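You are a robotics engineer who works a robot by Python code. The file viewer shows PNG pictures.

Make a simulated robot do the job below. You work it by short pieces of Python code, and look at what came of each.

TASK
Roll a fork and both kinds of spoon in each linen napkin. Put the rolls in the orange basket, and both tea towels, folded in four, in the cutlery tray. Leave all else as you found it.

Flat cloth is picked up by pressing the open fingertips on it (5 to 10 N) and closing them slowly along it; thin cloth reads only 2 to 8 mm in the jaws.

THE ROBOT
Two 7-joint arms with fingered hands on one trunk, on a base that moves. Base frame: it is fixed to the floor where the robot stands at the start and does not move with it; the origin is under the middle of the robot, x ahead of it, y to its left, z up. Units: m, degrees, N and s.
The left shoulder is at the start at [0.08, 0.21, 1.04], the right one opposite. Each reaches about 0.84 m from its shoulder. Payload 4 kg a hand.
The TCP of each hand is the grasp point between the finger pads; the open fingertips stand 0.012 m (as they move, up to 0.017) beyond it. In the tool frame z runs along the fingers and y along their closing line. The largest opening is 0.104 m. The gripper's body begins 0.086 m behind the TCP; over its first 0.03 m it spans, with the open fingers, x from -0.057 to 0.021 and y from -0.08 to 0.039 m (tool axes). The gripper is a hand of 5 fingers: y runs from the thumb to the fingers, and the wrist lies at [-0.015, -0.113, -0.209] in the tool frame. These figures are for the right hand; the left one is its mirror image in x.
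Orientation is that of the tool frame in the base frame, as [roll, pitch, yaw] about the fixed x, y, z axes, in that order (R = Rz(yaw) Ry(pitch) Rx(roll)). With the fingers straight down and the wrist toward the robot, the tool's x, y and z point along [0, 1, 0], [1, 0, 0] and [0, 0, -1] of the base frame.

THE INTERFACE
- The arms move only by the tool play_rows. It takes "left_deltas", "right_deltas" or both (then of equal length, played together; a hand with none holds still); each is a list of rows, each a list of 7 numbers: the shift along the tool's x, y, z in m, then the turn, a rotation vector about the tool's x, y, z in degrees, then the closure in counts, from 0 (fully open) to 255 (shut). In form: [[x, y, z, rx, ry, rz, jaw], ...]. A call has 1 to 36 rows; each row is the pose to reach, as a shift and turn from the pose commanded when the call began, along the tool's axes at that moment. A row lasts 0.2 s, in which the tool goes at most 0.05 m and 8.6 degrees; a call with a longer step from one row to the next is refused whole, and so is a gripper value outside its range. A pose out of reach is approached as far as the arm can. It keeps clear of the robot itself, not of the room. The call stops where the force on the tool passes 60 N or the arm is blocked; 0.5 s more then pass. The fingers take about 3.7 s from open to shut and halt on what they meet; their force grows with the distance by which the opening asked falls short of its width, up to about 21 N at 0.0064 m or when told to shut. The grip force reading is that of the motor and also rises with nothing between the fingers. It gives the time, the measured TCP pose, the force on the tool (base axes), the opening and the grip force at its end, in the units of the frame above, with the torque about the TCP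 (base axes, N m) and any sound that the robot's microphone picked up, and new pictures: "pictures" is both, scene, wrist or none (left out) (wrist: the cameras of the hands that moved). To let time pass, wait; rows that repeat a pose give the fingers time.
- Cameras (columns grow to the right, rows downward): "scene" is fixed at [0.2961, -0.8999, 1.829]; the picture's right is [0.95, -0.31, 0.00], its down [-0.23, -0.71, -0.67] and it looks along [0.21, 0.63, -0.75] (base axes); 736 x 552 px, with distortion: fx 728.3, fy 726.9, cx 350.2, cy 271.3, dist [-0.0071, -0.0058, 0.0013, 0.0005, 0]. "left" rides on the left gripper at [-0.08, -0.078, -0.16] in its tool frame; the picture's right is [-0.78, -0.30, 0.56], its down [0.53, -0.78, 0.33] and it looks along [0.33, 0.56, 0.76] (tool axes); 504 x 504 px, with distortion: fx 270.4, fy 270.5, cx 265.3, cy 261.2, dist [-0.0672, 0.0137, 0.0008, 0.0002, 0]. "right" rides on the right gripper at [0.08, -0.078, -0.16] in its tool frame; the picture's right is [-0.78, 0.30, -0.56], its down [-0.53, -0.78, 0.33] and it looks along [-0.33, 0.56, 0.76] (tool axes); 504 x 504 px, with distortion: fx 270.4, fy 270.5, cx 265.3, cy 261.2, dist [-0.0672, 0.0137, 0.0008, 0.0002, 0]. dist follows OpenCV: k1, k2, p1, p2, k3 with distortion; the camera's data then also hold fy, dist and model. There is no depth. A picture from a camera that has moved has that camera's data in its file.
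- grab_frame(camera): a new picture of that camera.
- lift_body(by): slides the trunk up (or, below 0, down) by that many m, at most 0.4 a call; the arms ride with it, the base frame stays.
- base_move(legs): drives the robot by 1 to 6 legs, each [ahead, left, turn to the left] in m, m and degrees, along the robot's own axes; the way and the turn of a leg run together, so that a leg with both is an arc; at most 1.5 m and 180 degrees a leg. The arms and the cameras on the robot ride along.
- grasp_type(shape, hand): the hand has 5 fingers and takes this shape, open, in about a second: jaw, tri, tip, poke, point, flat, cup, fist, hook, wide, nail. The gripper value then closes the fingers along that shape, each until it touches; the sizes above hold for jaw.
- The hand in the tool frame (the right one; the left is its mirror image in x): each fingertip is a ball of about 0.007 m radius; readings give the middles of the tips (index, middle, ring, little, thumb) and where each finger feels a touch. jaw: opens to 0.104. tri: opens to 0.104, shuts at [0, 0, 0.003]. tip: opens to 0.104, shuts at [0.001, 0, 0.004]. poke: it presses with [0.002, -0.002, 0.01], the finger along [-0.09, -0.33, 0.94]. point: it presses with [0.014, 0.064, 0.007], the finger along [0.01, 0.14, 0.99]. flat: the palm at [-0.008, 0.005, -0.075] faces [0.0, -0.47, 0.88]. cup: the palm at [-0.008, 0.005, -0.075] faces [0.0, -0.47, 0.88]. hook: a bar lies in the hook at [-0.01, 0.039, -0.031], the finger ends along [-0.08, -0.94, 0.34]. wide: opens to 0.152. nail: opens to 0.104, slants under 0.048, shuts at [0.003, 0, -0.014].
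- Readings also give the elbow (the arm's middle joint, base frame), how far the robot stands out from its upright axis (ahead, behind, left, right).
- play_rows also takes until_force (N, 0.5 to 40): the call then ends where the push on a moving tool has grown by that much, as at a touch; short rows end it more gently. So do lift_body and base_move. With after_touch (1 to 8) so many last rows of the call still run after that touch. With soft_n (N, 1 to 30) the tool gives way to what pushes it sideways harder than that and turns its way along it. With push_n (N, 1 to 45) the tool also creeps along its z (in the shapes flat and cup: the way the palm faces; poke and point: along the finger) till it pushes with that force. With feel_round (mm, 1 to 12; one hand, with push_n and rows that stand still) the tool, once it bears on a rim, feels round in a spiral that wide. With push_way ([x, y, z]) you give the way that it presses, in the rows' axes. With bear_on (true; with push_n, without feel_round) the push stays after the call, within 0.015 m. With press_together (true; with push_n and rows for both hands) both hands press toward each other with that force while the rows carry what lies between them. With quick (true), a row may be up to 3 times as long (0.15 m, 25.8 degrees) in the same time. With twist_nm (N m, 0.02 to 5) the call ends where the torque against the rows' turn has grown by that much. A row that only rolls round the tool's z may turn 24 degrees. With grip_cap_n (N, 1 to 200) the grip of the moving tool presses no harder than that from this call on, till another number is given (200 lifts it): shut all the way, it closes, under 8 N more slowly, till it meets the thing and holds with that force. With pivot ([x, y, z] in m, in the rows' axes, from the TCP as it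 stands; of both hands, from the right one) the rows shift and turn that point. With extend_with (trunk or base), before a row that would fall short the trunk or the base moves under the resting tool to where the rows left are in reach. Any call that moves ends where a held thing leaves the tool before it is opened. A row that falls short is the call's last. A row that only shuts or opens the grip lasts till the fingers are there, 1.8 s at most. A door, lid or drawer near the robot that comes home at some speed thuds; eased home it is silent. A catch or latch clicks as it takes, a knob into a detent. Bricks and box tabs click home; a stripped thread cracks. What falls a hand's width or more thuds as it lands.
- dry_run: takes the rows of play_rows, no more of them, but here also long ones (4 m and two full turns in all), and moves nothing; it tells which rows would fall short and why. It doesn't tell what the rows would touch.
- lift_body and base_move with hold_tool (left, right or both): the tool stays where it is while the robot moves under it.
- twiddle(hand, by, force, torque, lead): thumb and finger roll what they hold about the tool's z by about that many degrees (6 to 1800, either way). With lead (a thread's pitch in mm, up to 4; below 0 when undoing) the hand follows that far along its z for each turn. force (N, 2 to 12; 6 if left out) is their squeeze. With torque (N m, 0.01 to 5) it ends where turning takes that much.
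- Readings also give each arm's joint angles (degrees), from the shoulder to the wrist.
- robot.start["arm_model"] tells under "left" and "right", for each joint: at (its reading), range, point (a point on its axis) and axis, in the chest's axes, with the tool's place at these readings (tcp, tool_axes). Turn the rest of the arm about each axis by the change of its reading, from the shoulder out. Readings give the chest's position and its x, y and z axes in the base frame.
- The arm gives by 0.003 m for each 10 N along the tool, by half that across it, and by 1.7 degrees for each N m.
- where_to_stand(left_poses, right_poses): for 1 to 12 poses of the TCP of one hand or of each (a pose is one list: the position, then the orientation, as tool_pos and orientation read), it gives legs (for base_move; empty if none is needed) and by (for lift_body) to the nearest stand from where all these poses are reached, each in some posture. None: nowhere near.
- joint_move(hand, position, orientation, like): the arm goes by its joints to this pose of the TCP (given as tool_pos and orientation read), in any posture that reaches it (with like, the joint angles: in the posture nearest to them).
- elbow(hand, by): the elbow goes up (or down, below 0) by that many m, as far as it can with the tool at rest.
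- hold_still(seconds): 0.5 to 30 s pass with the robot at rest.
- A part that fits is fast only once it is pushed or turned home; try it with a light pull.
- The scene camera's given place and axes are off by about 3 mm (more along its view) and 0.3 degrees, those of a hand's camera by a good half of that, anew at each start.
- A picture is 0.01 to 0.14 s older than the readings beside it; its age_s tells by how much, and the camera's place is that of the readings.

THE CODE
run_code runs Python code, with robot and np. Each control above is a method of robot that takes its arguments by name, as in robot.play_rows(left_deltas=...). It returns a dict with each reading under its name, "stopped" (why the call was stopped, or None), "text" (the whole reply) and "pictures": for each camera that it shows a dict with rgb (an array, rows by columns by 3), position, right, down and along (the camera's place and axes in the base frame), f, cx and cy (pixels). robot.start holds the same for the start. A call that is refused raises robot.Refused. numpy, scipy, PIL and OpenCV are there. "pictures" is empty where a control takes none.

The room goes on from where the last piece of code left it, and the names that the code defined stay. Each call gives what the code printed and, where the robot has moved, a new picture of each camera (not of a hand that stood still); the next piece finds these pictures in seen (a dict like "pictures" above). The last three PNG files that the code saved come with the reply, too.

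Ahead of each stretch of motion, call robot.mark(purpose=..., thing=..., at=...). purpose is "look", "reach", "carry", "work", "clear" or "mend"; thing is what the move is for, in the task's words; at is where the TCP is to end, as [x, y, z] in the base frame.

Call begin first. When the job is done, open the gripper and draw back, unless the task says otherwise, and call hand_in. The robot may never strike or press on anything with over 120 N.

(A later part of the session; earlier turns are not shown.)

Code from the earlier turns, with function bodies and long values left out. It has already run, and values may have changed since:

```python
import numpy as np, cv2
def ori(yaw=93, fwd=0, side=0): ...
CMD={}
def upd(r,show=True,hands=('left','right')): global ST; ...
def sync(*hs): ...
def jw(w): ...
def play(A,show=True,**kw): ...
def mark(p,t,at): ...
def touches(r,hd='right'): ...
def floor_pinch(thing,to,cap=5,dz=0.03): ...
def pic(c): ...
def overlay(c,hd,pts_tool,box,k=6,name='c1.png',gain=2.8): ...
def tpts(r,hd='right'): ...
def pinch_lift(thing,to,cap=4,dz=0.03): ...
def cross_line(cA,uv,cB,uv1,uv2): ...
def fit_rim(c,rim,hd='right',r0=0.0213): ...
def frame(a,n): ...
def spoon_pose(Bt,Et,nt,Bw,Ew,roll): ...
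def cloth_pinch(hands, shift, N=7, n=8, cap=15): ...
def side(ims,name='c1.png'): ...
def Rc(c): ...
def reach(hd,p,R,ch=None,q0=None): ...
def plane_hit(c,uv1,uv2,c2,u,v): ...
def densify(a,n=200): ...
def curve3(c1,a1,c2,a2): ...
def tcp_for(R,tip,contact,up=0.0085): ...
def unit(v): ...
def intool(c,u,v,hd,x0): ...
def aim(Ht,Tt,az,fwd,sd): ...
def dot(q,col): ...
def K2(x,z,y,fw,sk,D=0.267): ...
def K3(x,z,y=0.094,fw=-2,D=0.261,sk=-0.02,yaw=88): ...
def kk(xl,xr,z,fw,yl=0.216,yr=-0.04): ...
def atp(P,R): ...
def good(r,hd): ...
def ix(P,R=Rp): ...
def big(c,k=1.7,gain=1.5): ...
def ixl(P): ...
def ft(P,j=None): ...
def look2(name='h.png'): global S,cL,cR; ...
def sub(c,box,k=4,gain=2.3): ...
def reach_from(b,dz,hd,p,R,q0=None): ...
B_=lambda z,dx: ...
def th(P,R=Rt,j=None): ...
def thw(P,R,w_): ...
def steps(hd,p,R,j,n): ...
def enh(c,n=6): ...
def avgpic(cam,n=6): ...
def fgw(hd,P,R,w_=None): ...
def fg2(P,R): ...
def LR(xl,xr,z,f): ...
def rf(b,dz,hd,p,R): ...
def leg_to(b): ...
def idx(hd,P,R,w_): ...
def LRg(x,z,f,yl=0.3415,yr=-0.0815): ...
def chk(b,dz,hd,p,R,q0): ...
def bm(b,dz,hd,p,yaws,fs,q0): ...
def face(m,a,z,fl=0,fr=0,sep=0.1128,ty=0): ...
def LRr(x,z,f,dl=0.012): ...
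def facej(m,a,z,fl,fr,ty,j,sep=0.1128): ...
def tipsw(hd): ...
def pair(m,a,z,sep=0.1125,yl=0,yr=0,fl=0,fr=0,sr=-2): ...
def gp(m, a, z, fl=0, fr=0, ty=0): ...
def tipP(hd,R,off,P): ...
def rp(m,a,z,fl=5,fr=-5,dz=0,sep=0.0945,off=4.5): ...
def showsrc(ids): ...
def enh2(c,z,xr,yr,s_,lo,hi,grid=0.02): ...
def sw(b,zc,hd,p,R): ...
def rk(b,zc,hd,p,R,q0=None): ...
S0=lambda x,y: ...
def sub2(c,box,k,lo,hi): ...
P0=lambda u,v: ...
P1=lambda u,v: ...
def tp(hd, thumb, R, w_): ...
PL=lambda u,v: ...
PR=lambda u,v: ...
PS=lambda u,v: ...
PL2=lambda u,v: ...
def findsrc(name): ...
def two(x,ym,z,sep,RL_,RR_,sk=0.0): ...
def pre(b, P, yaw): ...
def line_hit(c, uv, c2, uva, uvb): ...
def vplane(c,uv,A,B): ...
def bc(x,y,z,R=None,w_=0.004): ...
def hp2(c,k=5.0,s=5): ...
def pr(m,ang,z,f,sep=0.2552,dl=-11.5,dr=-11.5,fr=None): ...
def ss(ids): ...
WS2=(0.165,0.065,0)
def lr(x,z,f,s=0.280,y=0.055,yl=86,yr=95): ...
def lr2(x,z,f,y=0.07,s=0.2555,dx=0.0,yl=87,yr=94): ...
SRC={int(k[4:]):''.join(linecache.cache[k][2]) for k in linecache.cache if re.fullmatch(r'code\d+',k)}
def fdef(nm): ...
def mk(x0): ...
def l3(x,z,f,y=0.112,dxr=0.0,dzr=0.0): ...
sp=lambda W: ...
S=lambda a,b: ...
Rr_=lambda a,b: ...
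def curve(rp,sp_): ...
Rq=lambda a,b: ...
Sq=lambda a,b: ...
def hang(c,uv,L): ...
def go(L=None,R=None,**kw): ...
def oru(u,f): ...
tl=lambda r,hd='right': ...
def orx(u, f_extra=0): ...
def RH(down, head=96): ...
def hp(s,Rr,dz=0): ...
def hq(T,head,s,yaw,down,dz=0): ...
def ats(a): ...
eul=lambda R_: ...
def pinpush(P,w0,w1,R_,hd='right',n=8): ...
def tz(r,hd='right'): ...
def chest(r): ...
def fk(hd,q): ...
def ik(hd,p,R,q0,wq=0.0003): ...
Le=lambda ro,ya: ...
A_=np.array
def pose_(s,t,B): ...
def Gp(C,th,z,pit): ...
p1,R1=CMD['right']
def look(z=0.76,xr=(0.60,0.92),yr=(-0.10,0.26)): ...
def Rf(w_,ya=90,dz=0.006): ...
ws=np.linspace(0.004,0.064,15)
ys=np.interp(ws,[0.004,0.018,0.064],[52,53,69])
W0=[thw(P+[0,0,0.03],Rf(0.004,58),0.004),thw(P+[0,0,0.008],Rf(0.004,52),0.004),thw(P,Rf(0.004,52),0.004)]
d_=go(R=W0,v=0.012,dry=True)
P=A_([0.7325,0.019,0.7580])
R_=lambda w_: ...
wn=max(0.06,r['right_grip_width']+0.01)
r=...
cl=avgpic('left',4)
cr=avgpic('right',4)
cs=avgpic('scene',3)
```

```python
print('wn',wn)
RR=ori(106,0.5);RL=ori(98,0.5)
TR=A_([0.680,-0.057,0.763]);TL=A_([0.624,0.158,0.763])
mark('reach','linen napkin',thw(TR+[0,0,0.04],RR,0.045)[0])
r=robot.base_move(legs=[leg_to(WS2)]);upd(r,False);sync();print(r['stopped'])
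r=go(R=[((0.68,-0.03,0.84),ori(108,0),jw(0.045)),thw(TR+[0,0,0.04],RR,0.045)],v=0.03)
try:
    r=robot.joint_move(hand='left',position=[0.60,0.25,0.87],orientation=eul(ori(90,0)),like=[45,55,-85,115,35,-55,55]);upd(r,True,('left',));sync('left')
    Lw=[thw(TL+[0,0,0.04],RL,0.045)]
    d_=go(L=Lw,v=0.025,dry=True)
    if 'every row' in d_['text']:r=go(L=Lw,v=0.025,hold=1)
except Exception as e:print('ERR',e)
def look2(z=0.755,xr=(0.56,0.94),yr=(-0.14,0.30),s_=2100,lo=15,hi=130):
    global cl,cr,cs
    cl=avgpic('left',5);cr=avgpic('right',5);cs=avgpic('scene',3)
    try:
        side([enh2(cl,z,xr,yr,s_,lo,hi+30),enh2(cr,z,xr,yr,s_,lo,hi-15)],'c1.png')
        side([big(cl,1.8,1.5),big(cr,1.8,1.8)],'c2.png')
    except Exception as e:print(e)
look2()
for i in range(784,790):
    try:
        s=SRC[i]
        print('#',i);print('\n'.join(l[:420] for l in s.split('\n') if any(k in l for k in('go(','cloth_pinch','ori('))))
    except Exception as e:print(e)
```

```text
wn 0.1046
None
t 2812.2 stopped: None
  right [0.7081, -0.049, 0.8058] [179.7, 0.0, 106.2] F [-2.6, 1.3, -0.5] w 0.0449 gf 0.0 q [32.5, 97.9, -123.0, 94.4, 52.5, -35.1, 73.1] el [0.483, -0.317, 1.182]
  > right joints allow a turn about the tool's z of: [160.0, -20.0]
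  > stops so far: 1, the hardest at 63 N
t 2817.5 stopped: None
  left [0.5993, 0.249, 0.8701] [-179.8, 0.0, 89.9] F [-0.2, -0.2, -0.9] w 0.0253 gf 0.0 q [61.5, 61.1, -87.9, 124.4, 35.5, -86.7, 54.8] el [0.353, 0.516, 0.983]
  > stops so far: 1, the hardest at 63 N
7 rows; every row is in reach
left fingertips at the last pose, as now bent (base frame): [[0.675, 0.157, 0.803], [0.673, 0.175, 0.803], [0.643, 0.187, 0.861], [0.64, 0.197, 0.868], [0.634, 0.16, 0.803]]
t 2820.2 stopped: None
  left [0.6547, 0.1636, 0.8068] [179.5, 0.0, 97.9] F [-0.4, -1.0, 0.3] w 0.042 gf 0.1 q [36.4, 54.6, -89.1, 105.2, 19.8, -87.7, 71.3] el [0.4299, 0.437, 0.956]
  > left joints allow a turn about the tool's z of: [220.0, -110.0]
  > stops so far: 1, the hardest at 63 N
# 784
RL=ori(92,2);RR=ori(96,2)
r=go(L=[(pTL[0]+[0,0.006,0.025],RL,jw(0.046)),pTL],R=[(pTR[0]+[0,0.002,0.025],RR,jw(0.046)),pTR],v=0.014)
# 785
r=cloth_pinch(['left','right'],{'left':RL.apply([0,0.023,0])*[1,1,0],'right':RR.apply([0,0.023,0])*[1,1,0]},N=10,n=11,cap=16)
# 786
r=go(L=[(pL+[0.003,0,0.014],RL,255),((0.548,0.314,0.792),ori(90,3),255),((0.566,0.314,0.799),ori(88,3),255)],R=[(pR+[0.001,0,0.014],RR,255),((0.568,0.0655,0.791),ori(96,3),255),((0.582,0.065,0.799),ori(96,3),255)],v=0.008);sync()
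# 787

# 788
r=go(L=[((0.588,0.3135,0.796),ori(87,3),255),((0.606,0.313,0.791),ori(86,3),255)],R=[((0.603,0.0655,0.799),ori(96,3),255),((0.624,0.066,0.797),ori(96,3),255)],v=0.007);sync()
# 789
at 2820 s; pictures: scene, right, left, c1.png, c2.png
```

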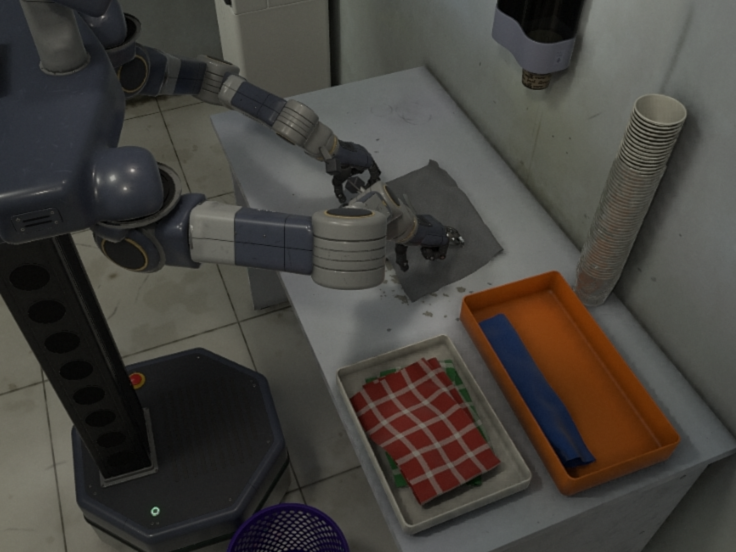

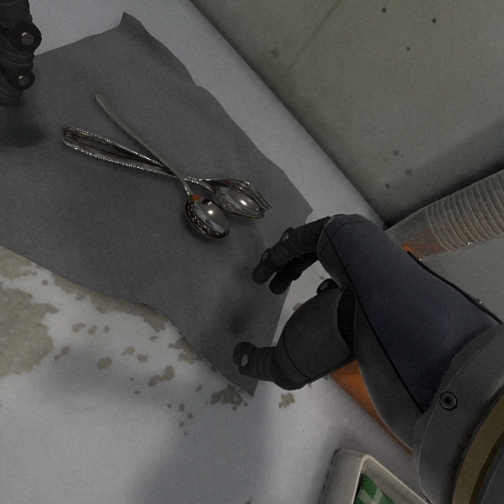

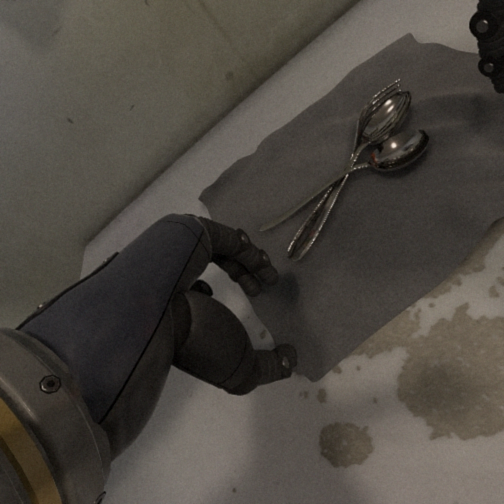

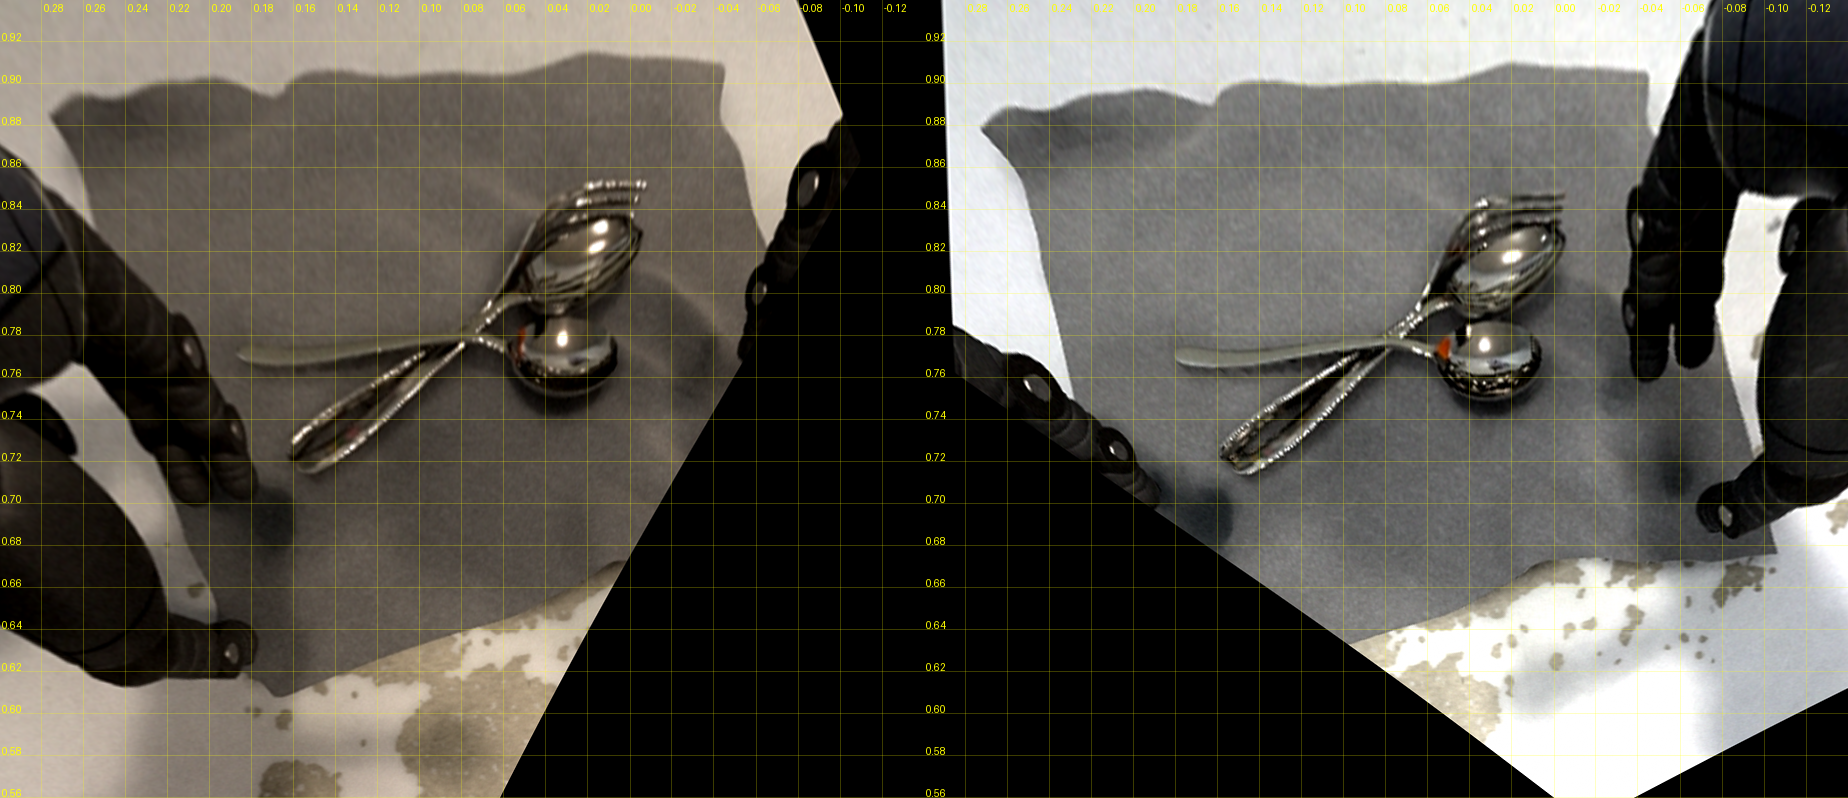

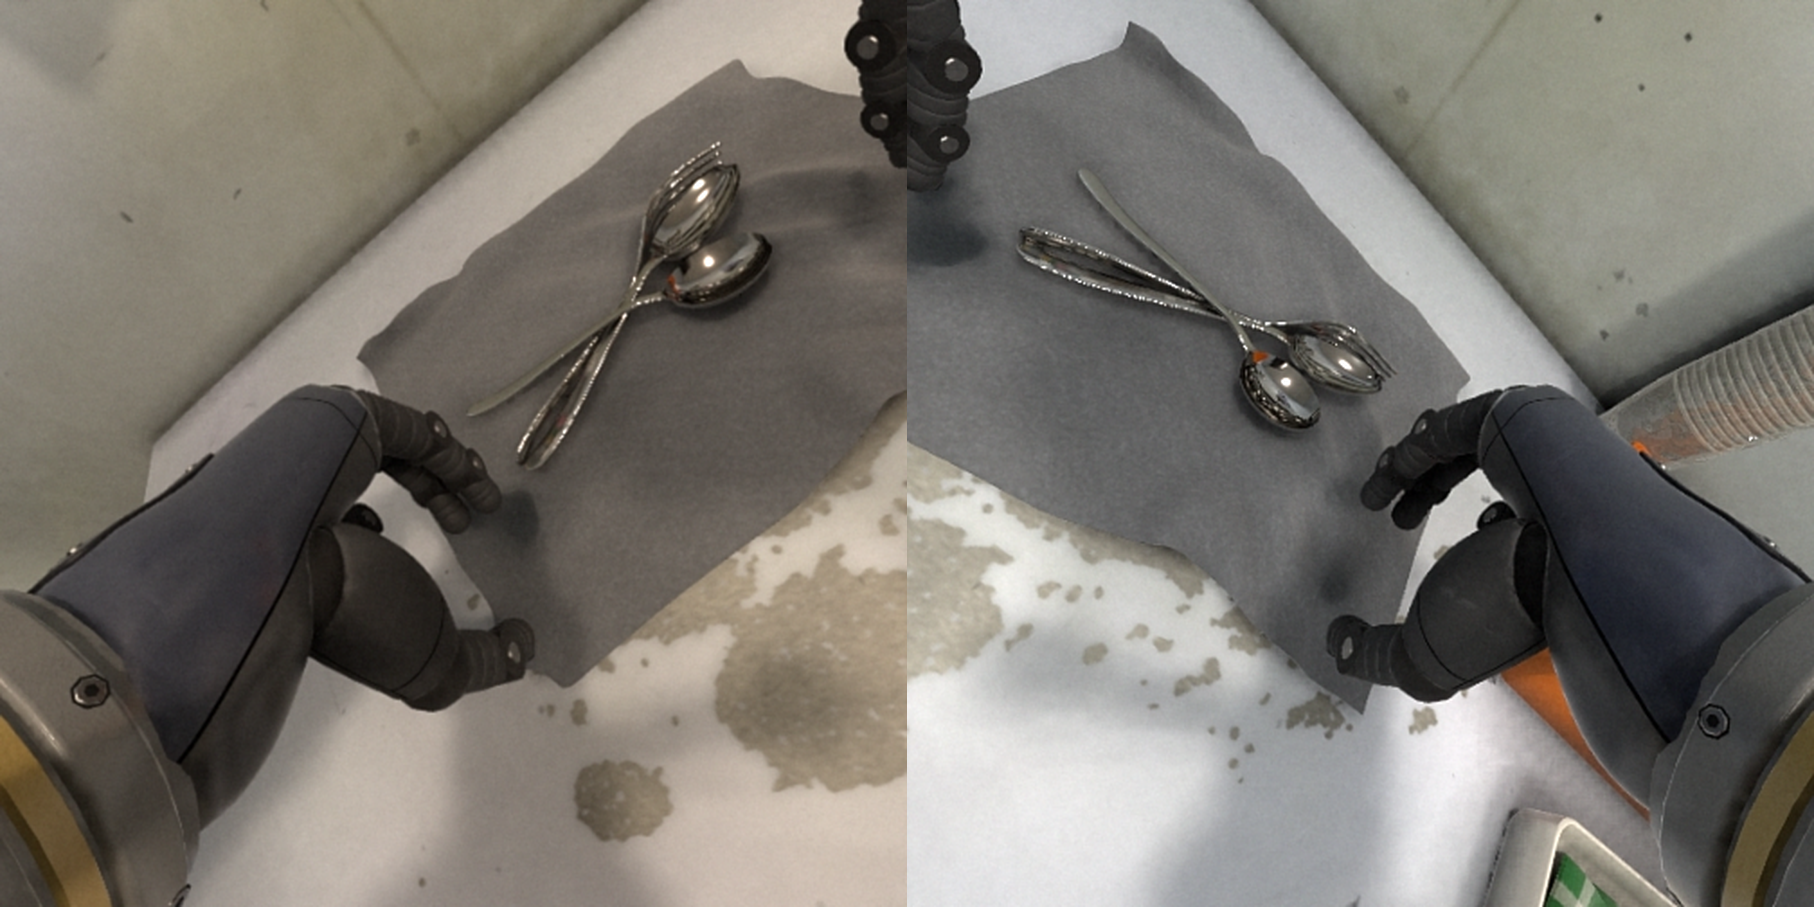

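```python
RR=ori(106,2);RL=ori(99,2)
TR=A_([0.6805,-0.056,0.762]);TL=A_([0.620,0.157,0.762])
mark('reach','linen napkin',thw(TR,RR,0.046)[0])
r=go(L=[thw(TL+[0,0,0.012],RL,0.046),thw(TL,RL,0.046)],R=[thw(TR+[0,0,0.012],RR,0.046),thw(TR,RR,0.046)],v=0.014,show=False)
mark('work','linen napkin',[0.73,-0.042,0.762])
r=cloth_pinch(['left','right'],{'left':RL.apply([0,0.023,0])*[1,1,0],'right':RR.apply([0,0.023,0])*[1,1,0]},N=10,n=11,cap=16)
gl_,gr_=good(r,'left'),good(r,'right');print(gl_,gr_)
sync();pL0=CMD['left'][0].copy();pR0=CMD['right'][0].copy();print(pL0,pR0)
dd=A_([np.cos(np.radians(14)),np.sin(np.radians(14)),0])
def wp(adv,h,advL=None,hL=None,ins=0.0):
    e_=A_([-dd[1],dd[0],0])
    a=pL0+dd*(adv if advL is None else advL)-ins*e_;a[2]=0.762+(h if hL is None else hL)
    b=pR0+dd*adv+ins*e_;b[2]=0.762+h
    return (a,RL,255),(b,RR,255)
def two(ws,**k):
    r=go(L=[w[0] for w in ws],R=[w[1] for w in ws],**k);print(good(r,'left'),good(r,'right'));return r
if min(gl_[0],gr_[0])>=0.0135:
    ws=[wp(0.006,0.014),wp(0.03,0.038,0.026,0.036),wp(0.062,0.058,0.056,0.054),wp(0.088,0.066,0.08,0.06)]
    mark('work','linen napkin',ws[-1][1][0])
    r=two(ws,v=0.008,hold=1)
look2()
```

```text
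t 2823.5 stopped: None
  left [0.6507, 0.1625, 0.7628] [178.0, 0.2, 99.1] F [-1.2, 0.1, 11.5] w 0.0462 gf 0.0 q [38.4, 49.9, -95.9, 101.7, 12.1, -82.0, 75.4] el [0.413, 0.435, 0.939]
  right [0.7086, -0.0465, 0.763] [178.4, 0.2, 106.3] F [-1.1, 0.0, 11.0] w 0.0451 gf 0.0 q [32.1, 89.2, -124.3, 90.9, 40.7, -35.3, 77.9] el [0.488, -0.318, 1.138]
  > left_mean force: [-1.13, -0.1, 6.83]
  > left_touch: [-, -, -, -, [-0.0033, -0.0345, 0.0116]]
  > right_mean force: [-1.54, 0.31, 7.6]
  > left joints allow a turn about the tool's z of: [60.0, -110.0]
  > right joints allow a turn about the tool's z of: [170.0, -30.0]
  > stops so far: 1, the hardest at 63 N
t 2826.8 stopped: None
  left [0.6738, 0.1667, 0.7608] [177.3, 0.3, 99.1] F [-2.7, 0.1, 10.8] w 0.0059 gf 15.6 q [37.1, 50.8, -93.7, 97.6, 13.0, -78.9, 73.6] el [0.419, 0.433, 0.942]
  right [0.7314, -0.0404, 0.7608] [177.5, -0.1, 106.1] F [-4.5, -0.9, 9.5] w 0.0081 gf 16.1 q [29.6, 88.3, -123.8, 85.6, 43.1, -33.3, 75.6] el [0.495, -0.307, 1.132]
  > left_mean force: [-2.56, -0.43, 10.66]
  > right_mean force: [-4.99, -0.53, 9.67]
  > left joints allow a turn about the tool's z of: [210.0, -120.0]
  > right joints allow a turn about the tool's z of: [140.0, -20.0]
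  > stops so far: 1, the hardest at 63 N
left [[-0.0093, 0.0073, 0.0026], [0.0079, 0.0085, 0.0017], [0.0265, -0.0034, -0.0653], [0.0369, -0.0051, -0.0701], [-0.0017, -0.0047, 0.0014]]
right [[0.0081, 0.0084, 0.0033], [-0.0083, 0.0097, 0.0029], [-0.0251, -0.0064, -0.0657], [-0.0362, -0.0062, -0.0698], [0.0019, -0.005, 0.001]]
(0.0143, 0.0143) (0.0149, 0.0149)
[0.6738 0.1667 0.7608] [ 0.7314 -0.0404  0.7608]
t 2830.6 stopped: None
  left [0.7524, 0.1858, 0.816] [178.5, -0.2, 99.0] F [-1.8, 0.2, 0.2] w 0.0051 gf 15.8 q [30.6, 61.1, -81.0, 86.3, 26.3, -77.4, 62.9] el [0.459, 0.426, 0.982]
  right [0.8172, -0.0196, 0.8209] [178.4, 0.3, 106.1] F [-3.9, 1.9, -1.9] w 0.0073 gf 15.9 q [19.4, 95.1, -121.2, 67.3, 76.5, -32.0, 48.3] el [0.518, -0.259, 1.167]
  > left joints allow a turn about the tool's z of: [140.0, -110.0]
  > right joints allow a turn about the tool's z of: [100.0, -10.0]
  > stops so far: 1, the hardest at 63 N
(0.0142, 0.0143) (0.0157, 0.0157)
at 2831 s; pictures: scene, right, left, c1.png, c2.png
```

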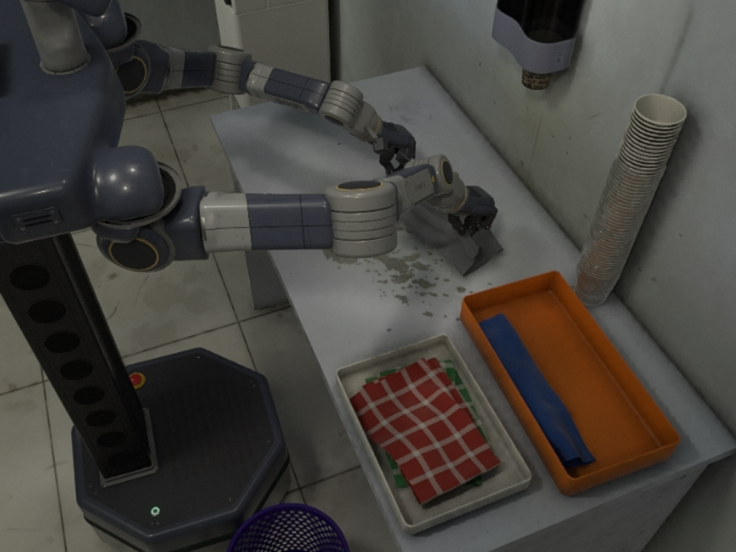

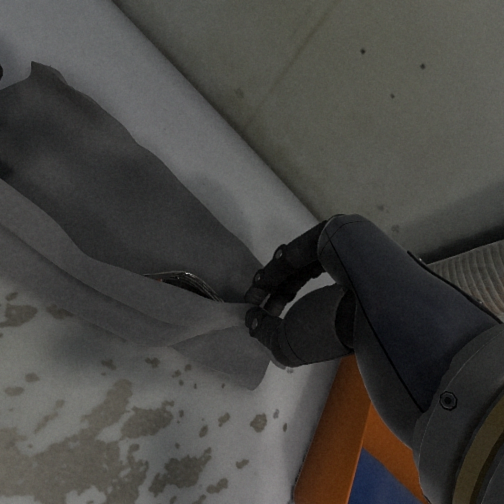

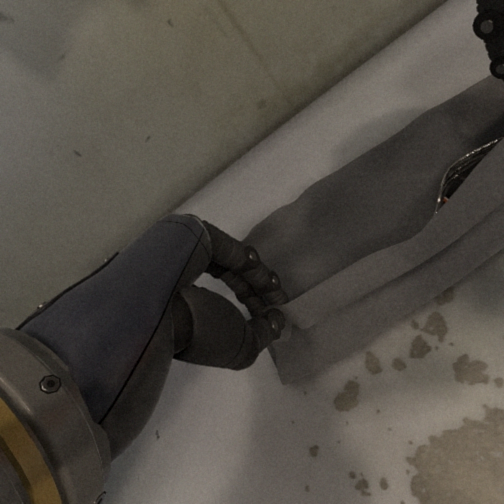

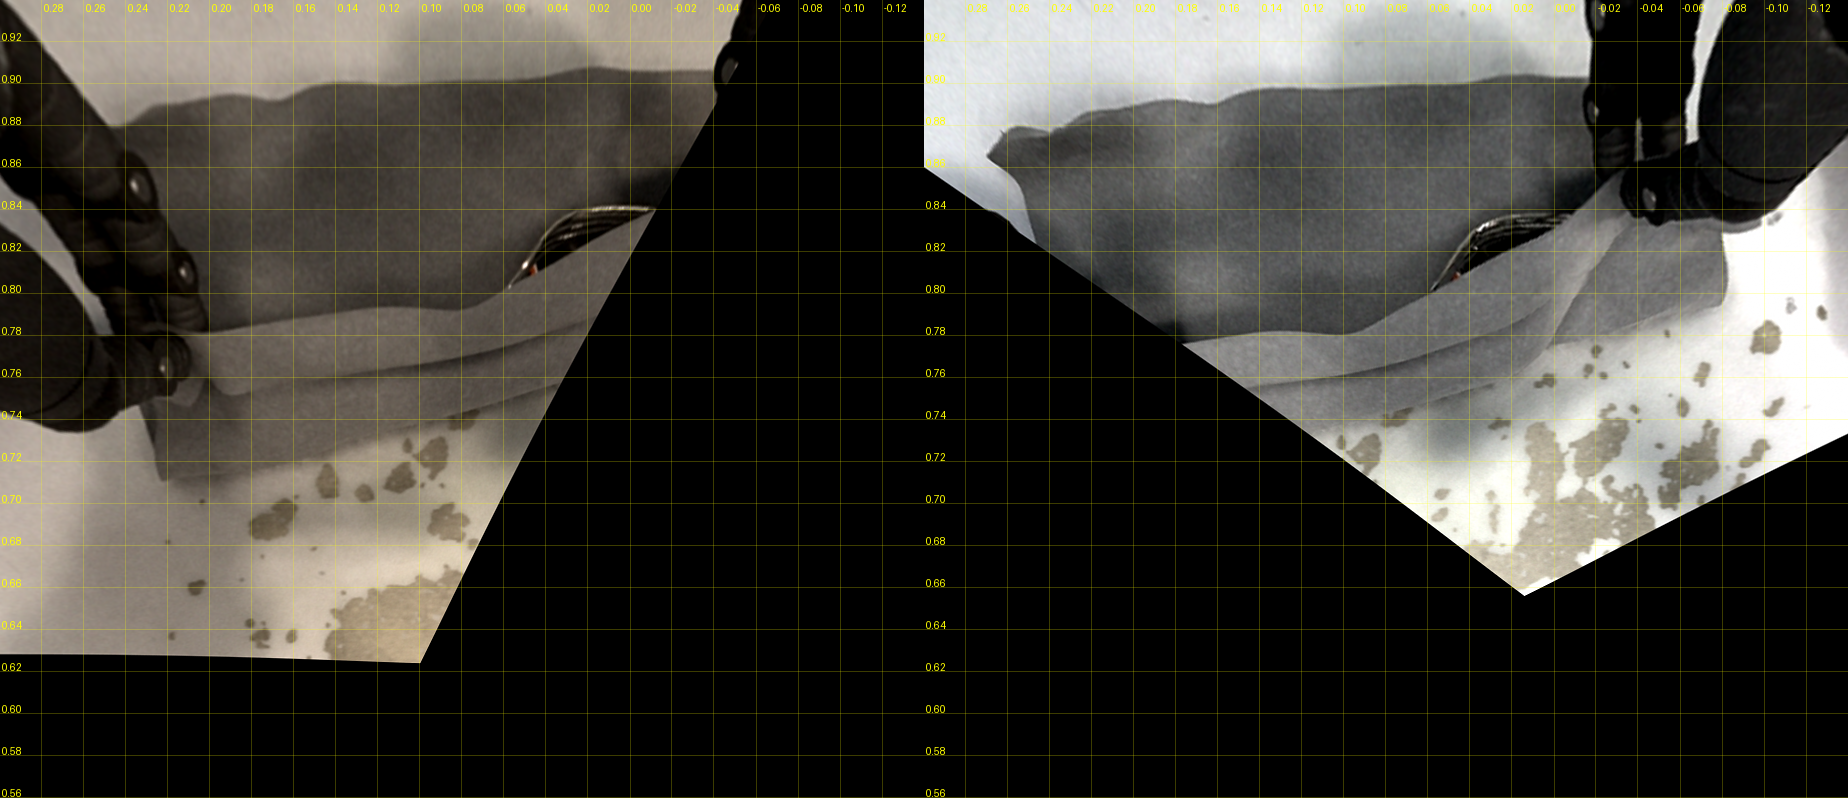

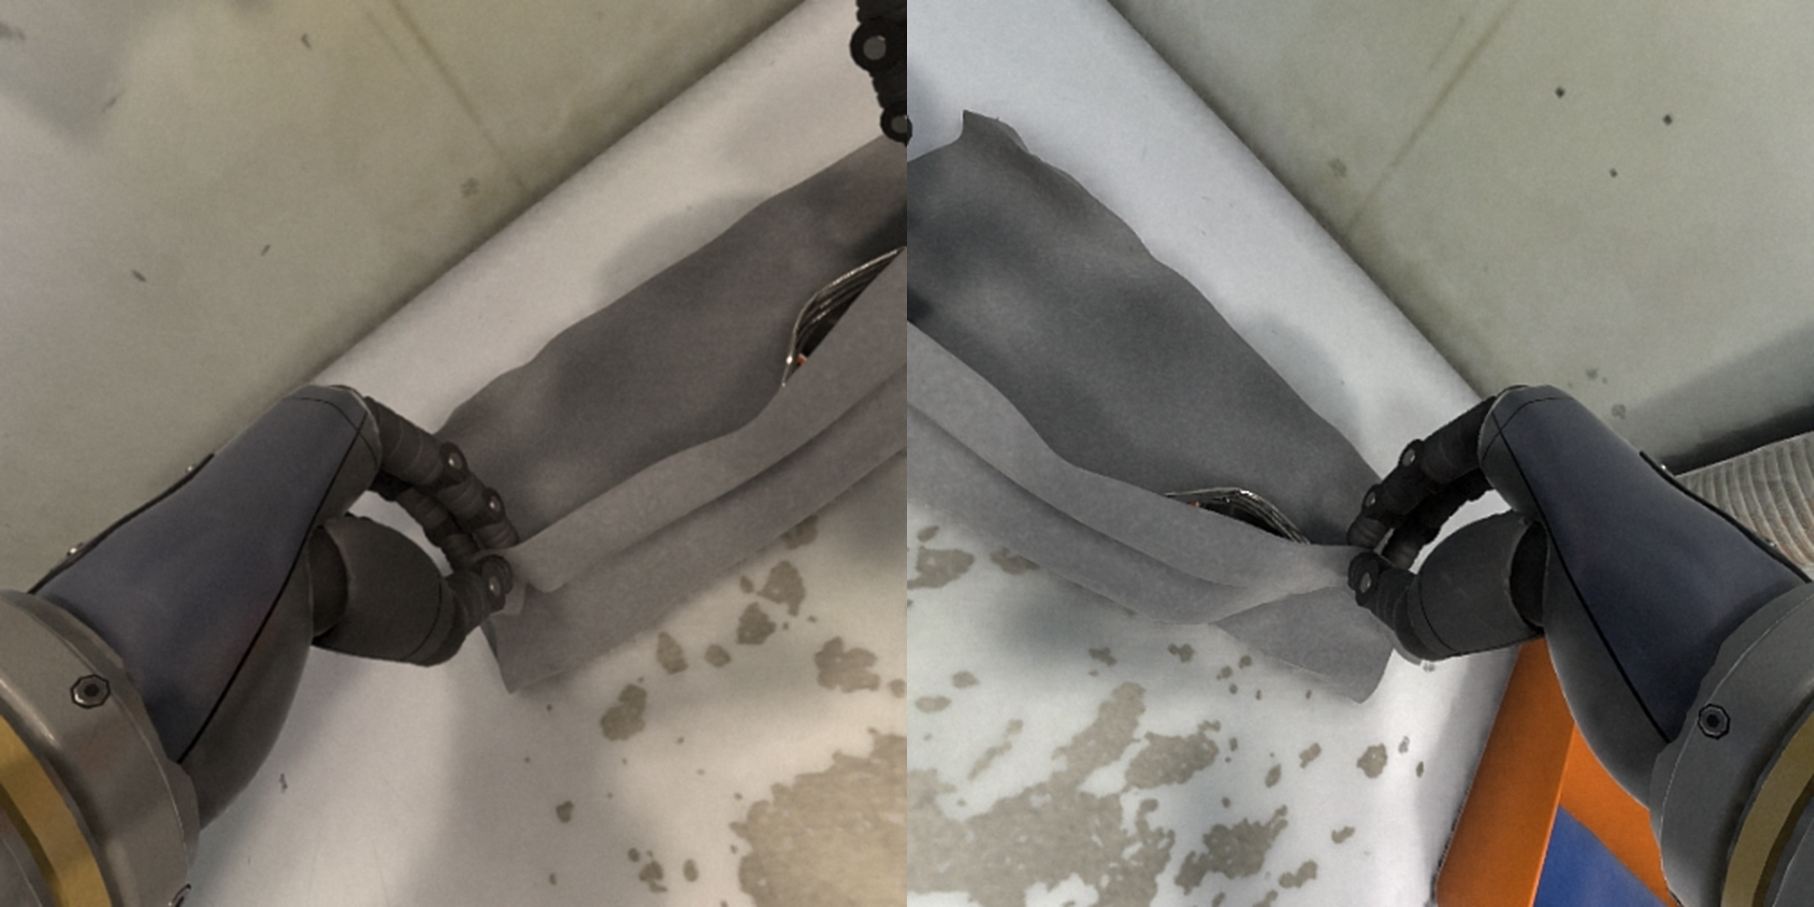

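```python
ws=[wp(0.094,0.082,0.09,0.07),wp(0.104,0.098,0.10,0.08)]
mark('work','linen napkin',ws[-1][1][0])
r=two(ws,v=0.008,hold=1)
look2(z=0.76)
side([sub2(cs,(360,130,540,310),5,0,190),sub2(cr,(90,220,290,420),5,20,130)],'c3.png')
```

```text
t 2832.5 stopped: None
  left [0.7718, 0.19, 0.836] [178.5, -0.1, 99.1] F [-1.7, -1.5, -1.7] w 0.0051 gf 16.0 q [28.8, 64.0, -77.9, 82.9, 29.2, -77.4, 60.1] el [0.47, 0.422, 0.9949]
  right [0.8337, -0.0158, 0.8531] [178.4, 0.3, 106.1] F [-2.7, 0.8, -3.0] w 0.0073 gf 16.1 q [18.3, 97.3, -118.3, 63.9, 83.7, -35.1, 40.9] el [0.519, -0.254, 1.178]
  > left joints allow a turn about the tool's z of: [130.0, -100.0]
  > right joints allow a turn about the tool's z of: [90.0, -70.0]
  > stops so far: 1, the hardest at 63 N
(0.0142, 0.0143) (0.0157, 0.0157)
at 2833 s; pictures: scene, right, left, c1.png, c2.png, c3.png
```

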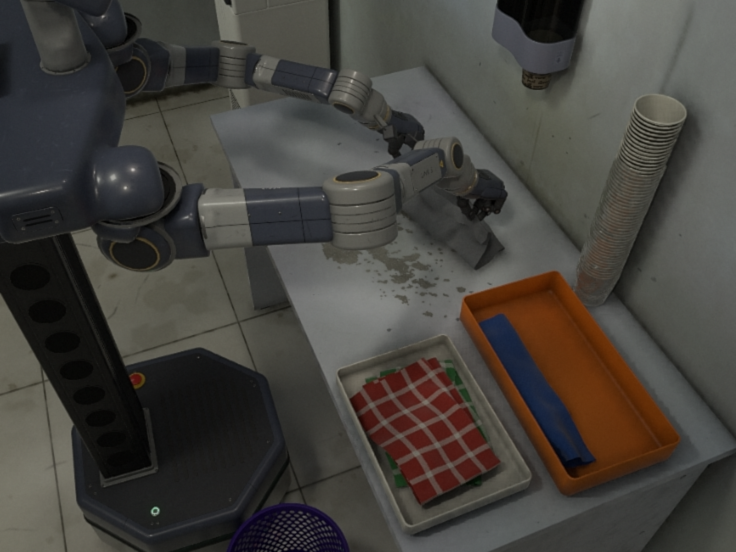

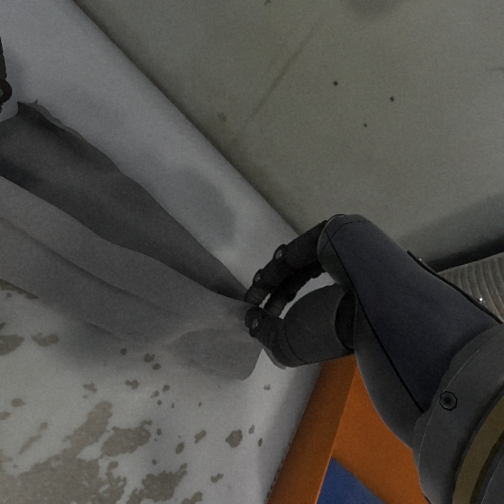

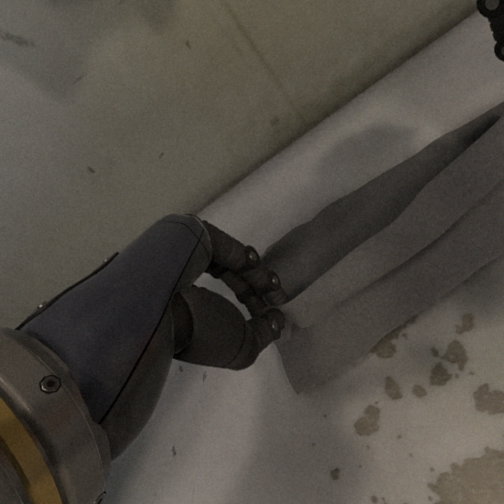

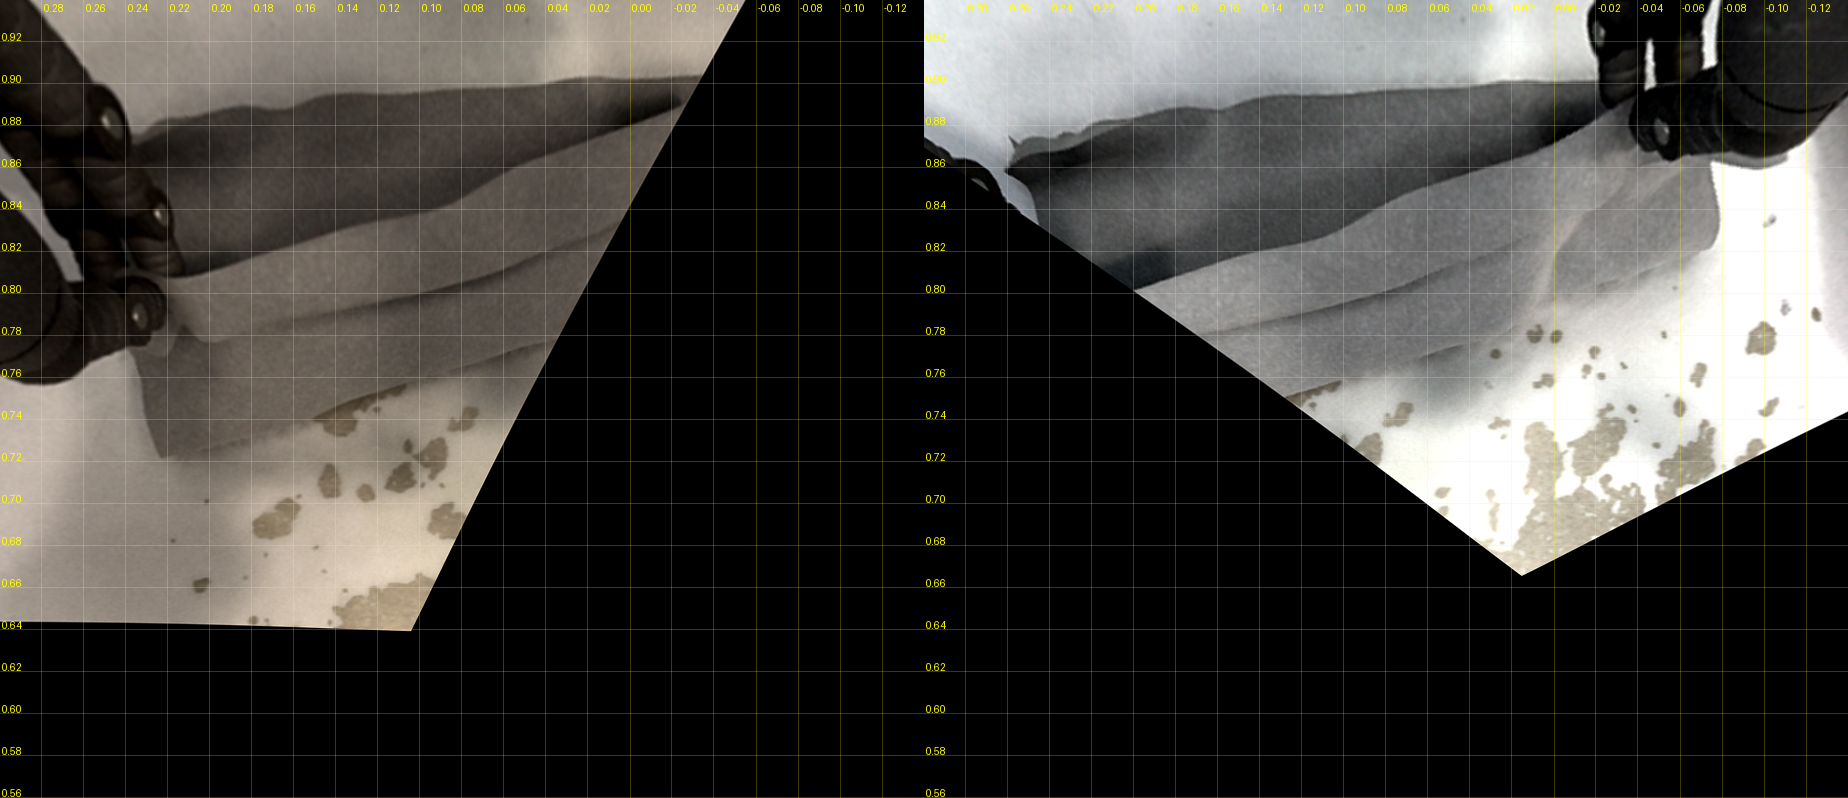

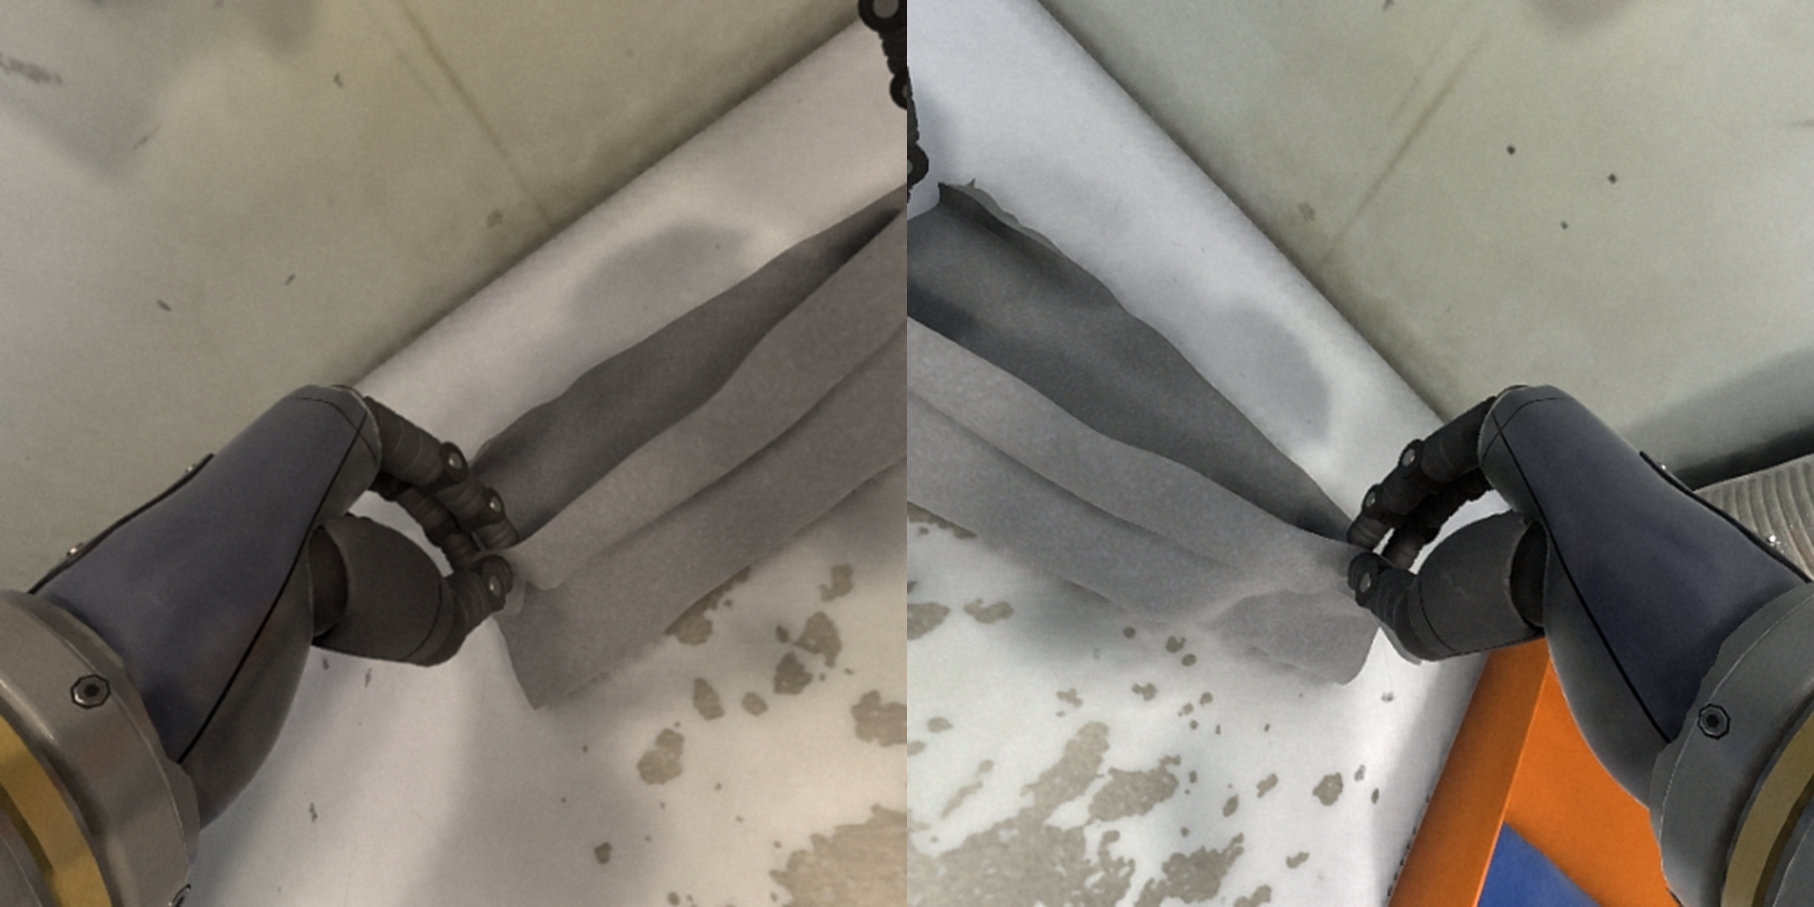

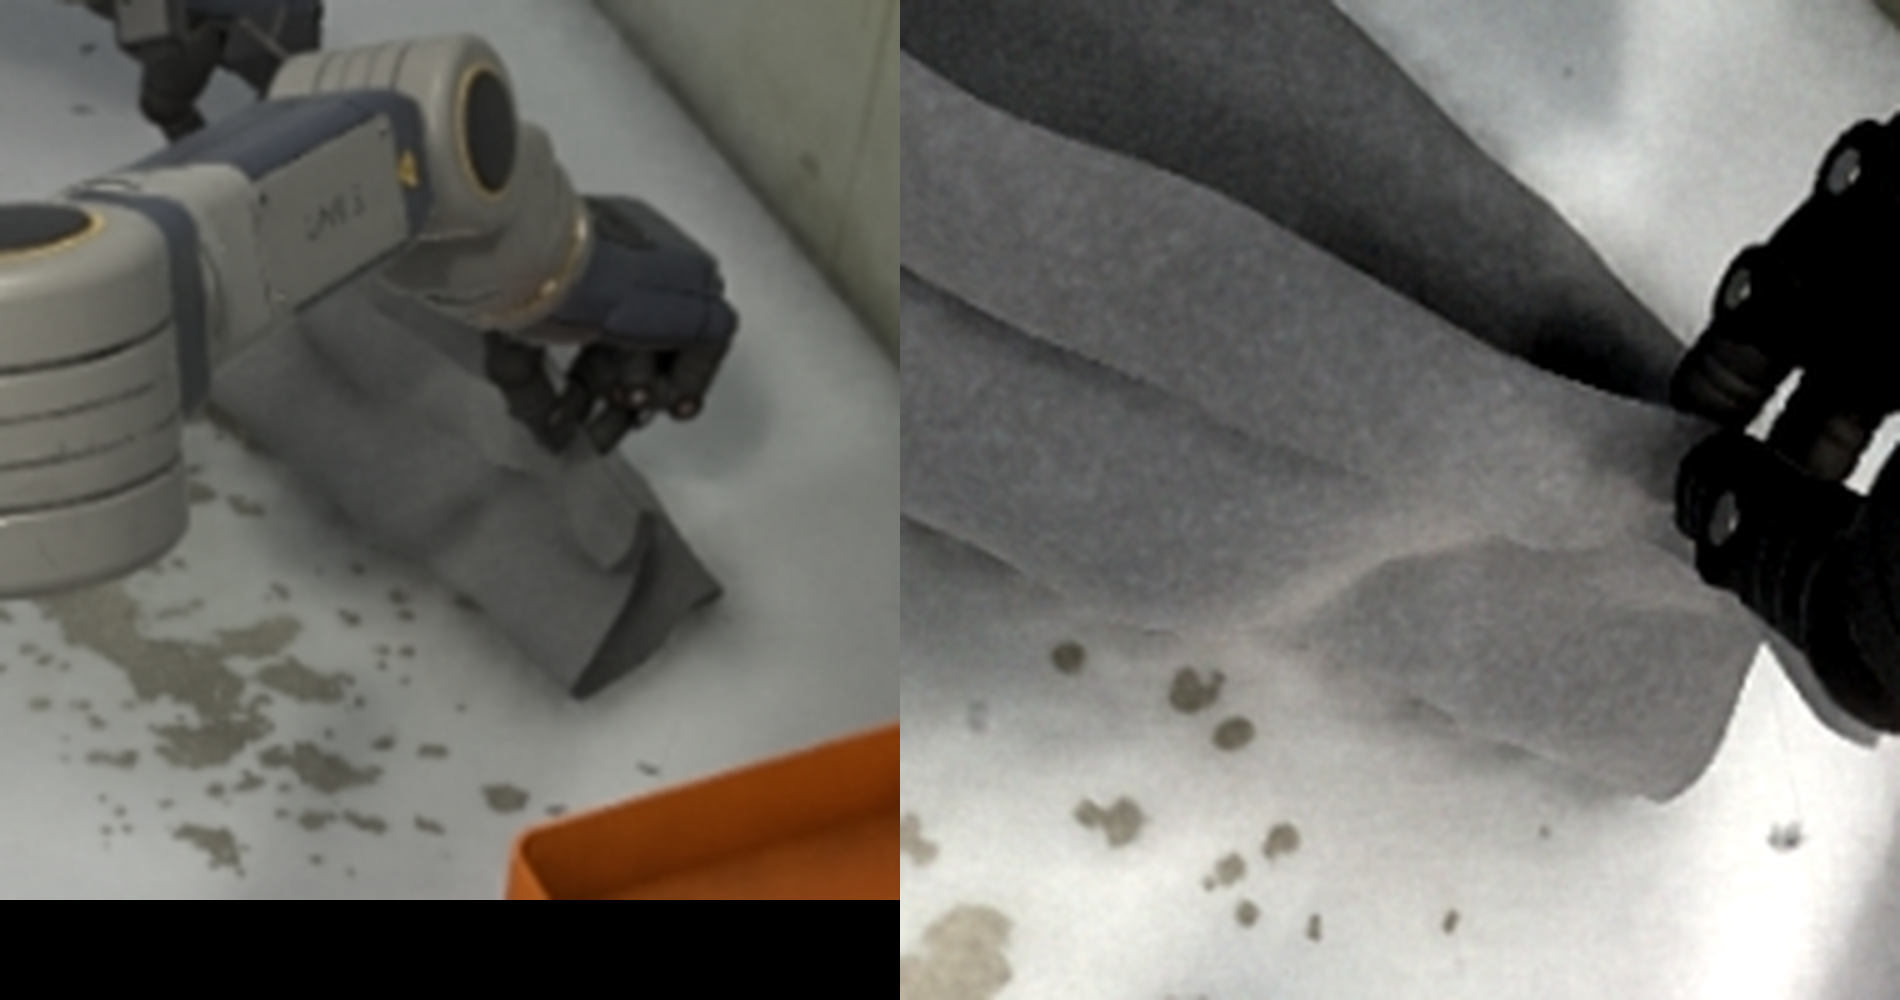

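```python
ws=[wp(0.127,0.08,0.115,0.066),wp(0.141,0.056,0.126,0.046),wp(0.142,0.038,0.130,0.028),wp(0.132,0.027,0.128,0.014)]
mark('work','linen napkin',ws[-1][1][0])
r=two(ws,v=0.008,hold=1)
clB,crB=avgpic('left',3),avgpic('right',3)
pL,_=CMD['left'];pR,_=CMD['right']
mark('clear','linen napkin',pR+[0,0,0.05])
r=play({'left':[(pL+dd*0.003*i,RL,jw(0.004+0.007*i)) for i in range(1,5)],'right':[(pR+dd*0.003*i+[0,0,0.0005*i],RR,jw(0.004+0.007*i)) for i in range(1,5)]},show=False)
pL,_=CMD['left'];pR,_=CMD['right']
r=go(L=[(pL+[0.002,0,0.03],RL,jw(0.036)),(A_([0.825,0.225,0.825]),ori(90,1),jw(0.045))],R=[(pR+[0.002,0,0.028],RR,jw(0.036)),(A_([0.865,-0.02,0.835]),ori(102,1),jw(0.045))],v=0.015,hold=1)
XR,YR=(0.66,0.98),(-0.13,0.31)
look2(z=0.762,xr=XR,yr=YR)
side([enh2(clB,0.762,XR,YR,2100,15,160),enh2(crB,0.762,XR,YR,2100,15,115)],'c3.png')
```

```text
t 2836.0 stopped: None
  left [0.7979, 0.1975, 0.7698] [178.4, -0.2, 99.1] F [0.2, -0.2, 0.2] w 0.0051 gf 16.1 q [26.6, 59.5, -80.5, 71.3, 25.6, -66.0, 59.3] el [0.465, 0.409, 0.976]
  right [0.8601, -0.0091, 0.7818] [178.3, 0.3, 106.0] F [-2.1, 1.7, -1.1] w 0.0073 gf 16.1 q [12.1, 85.9, -119.0, 49.1, 83.5, -30.4, 34.5] el [0.532, -0.224, 1.119]
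  > left joints allow a turn about the tool's z of: [100.0, -80.0]
  > right joints allow a turn about the tool's z of: [70.0, 0.0]
  > stops so far: 1, the hardest at 63 N
(0.0142, 0.0143) (0.0157, 0.0157)
t 2839.3 stopped: None
  left [0.8255, 0.2246, 0.8186] [179.7, -0.2, 90.1] F [-0.6, 0.0, -0.3] w 0.0442 gf 0.1 q [29.3, 66.5, -76.6, 67.9, 39.7, -62.8, 40.7] el [0.474, 0.427, 1.007]
  right [0.8657, -0.0205, 0.828] [179.5, 0.2, 101.9] F [-1.0, 1.4, -1.8] w 0.0449 gf 0.0 q [13.3, 91.4, -117.3, 51.1, 86.3, -36.6, 36.2] el [0.53, -0.23, 1.147]
  > left joints allow a turn about the tool's z of: [80.0, -90.0]
  > right joints allow a turn about the tool's z of: [70.0, -50.0]
  > stops so far: 1, the hardest at 63 N
at 2840 s; pictures: scene, right, left, c1.png, c2.png, c3.png
```

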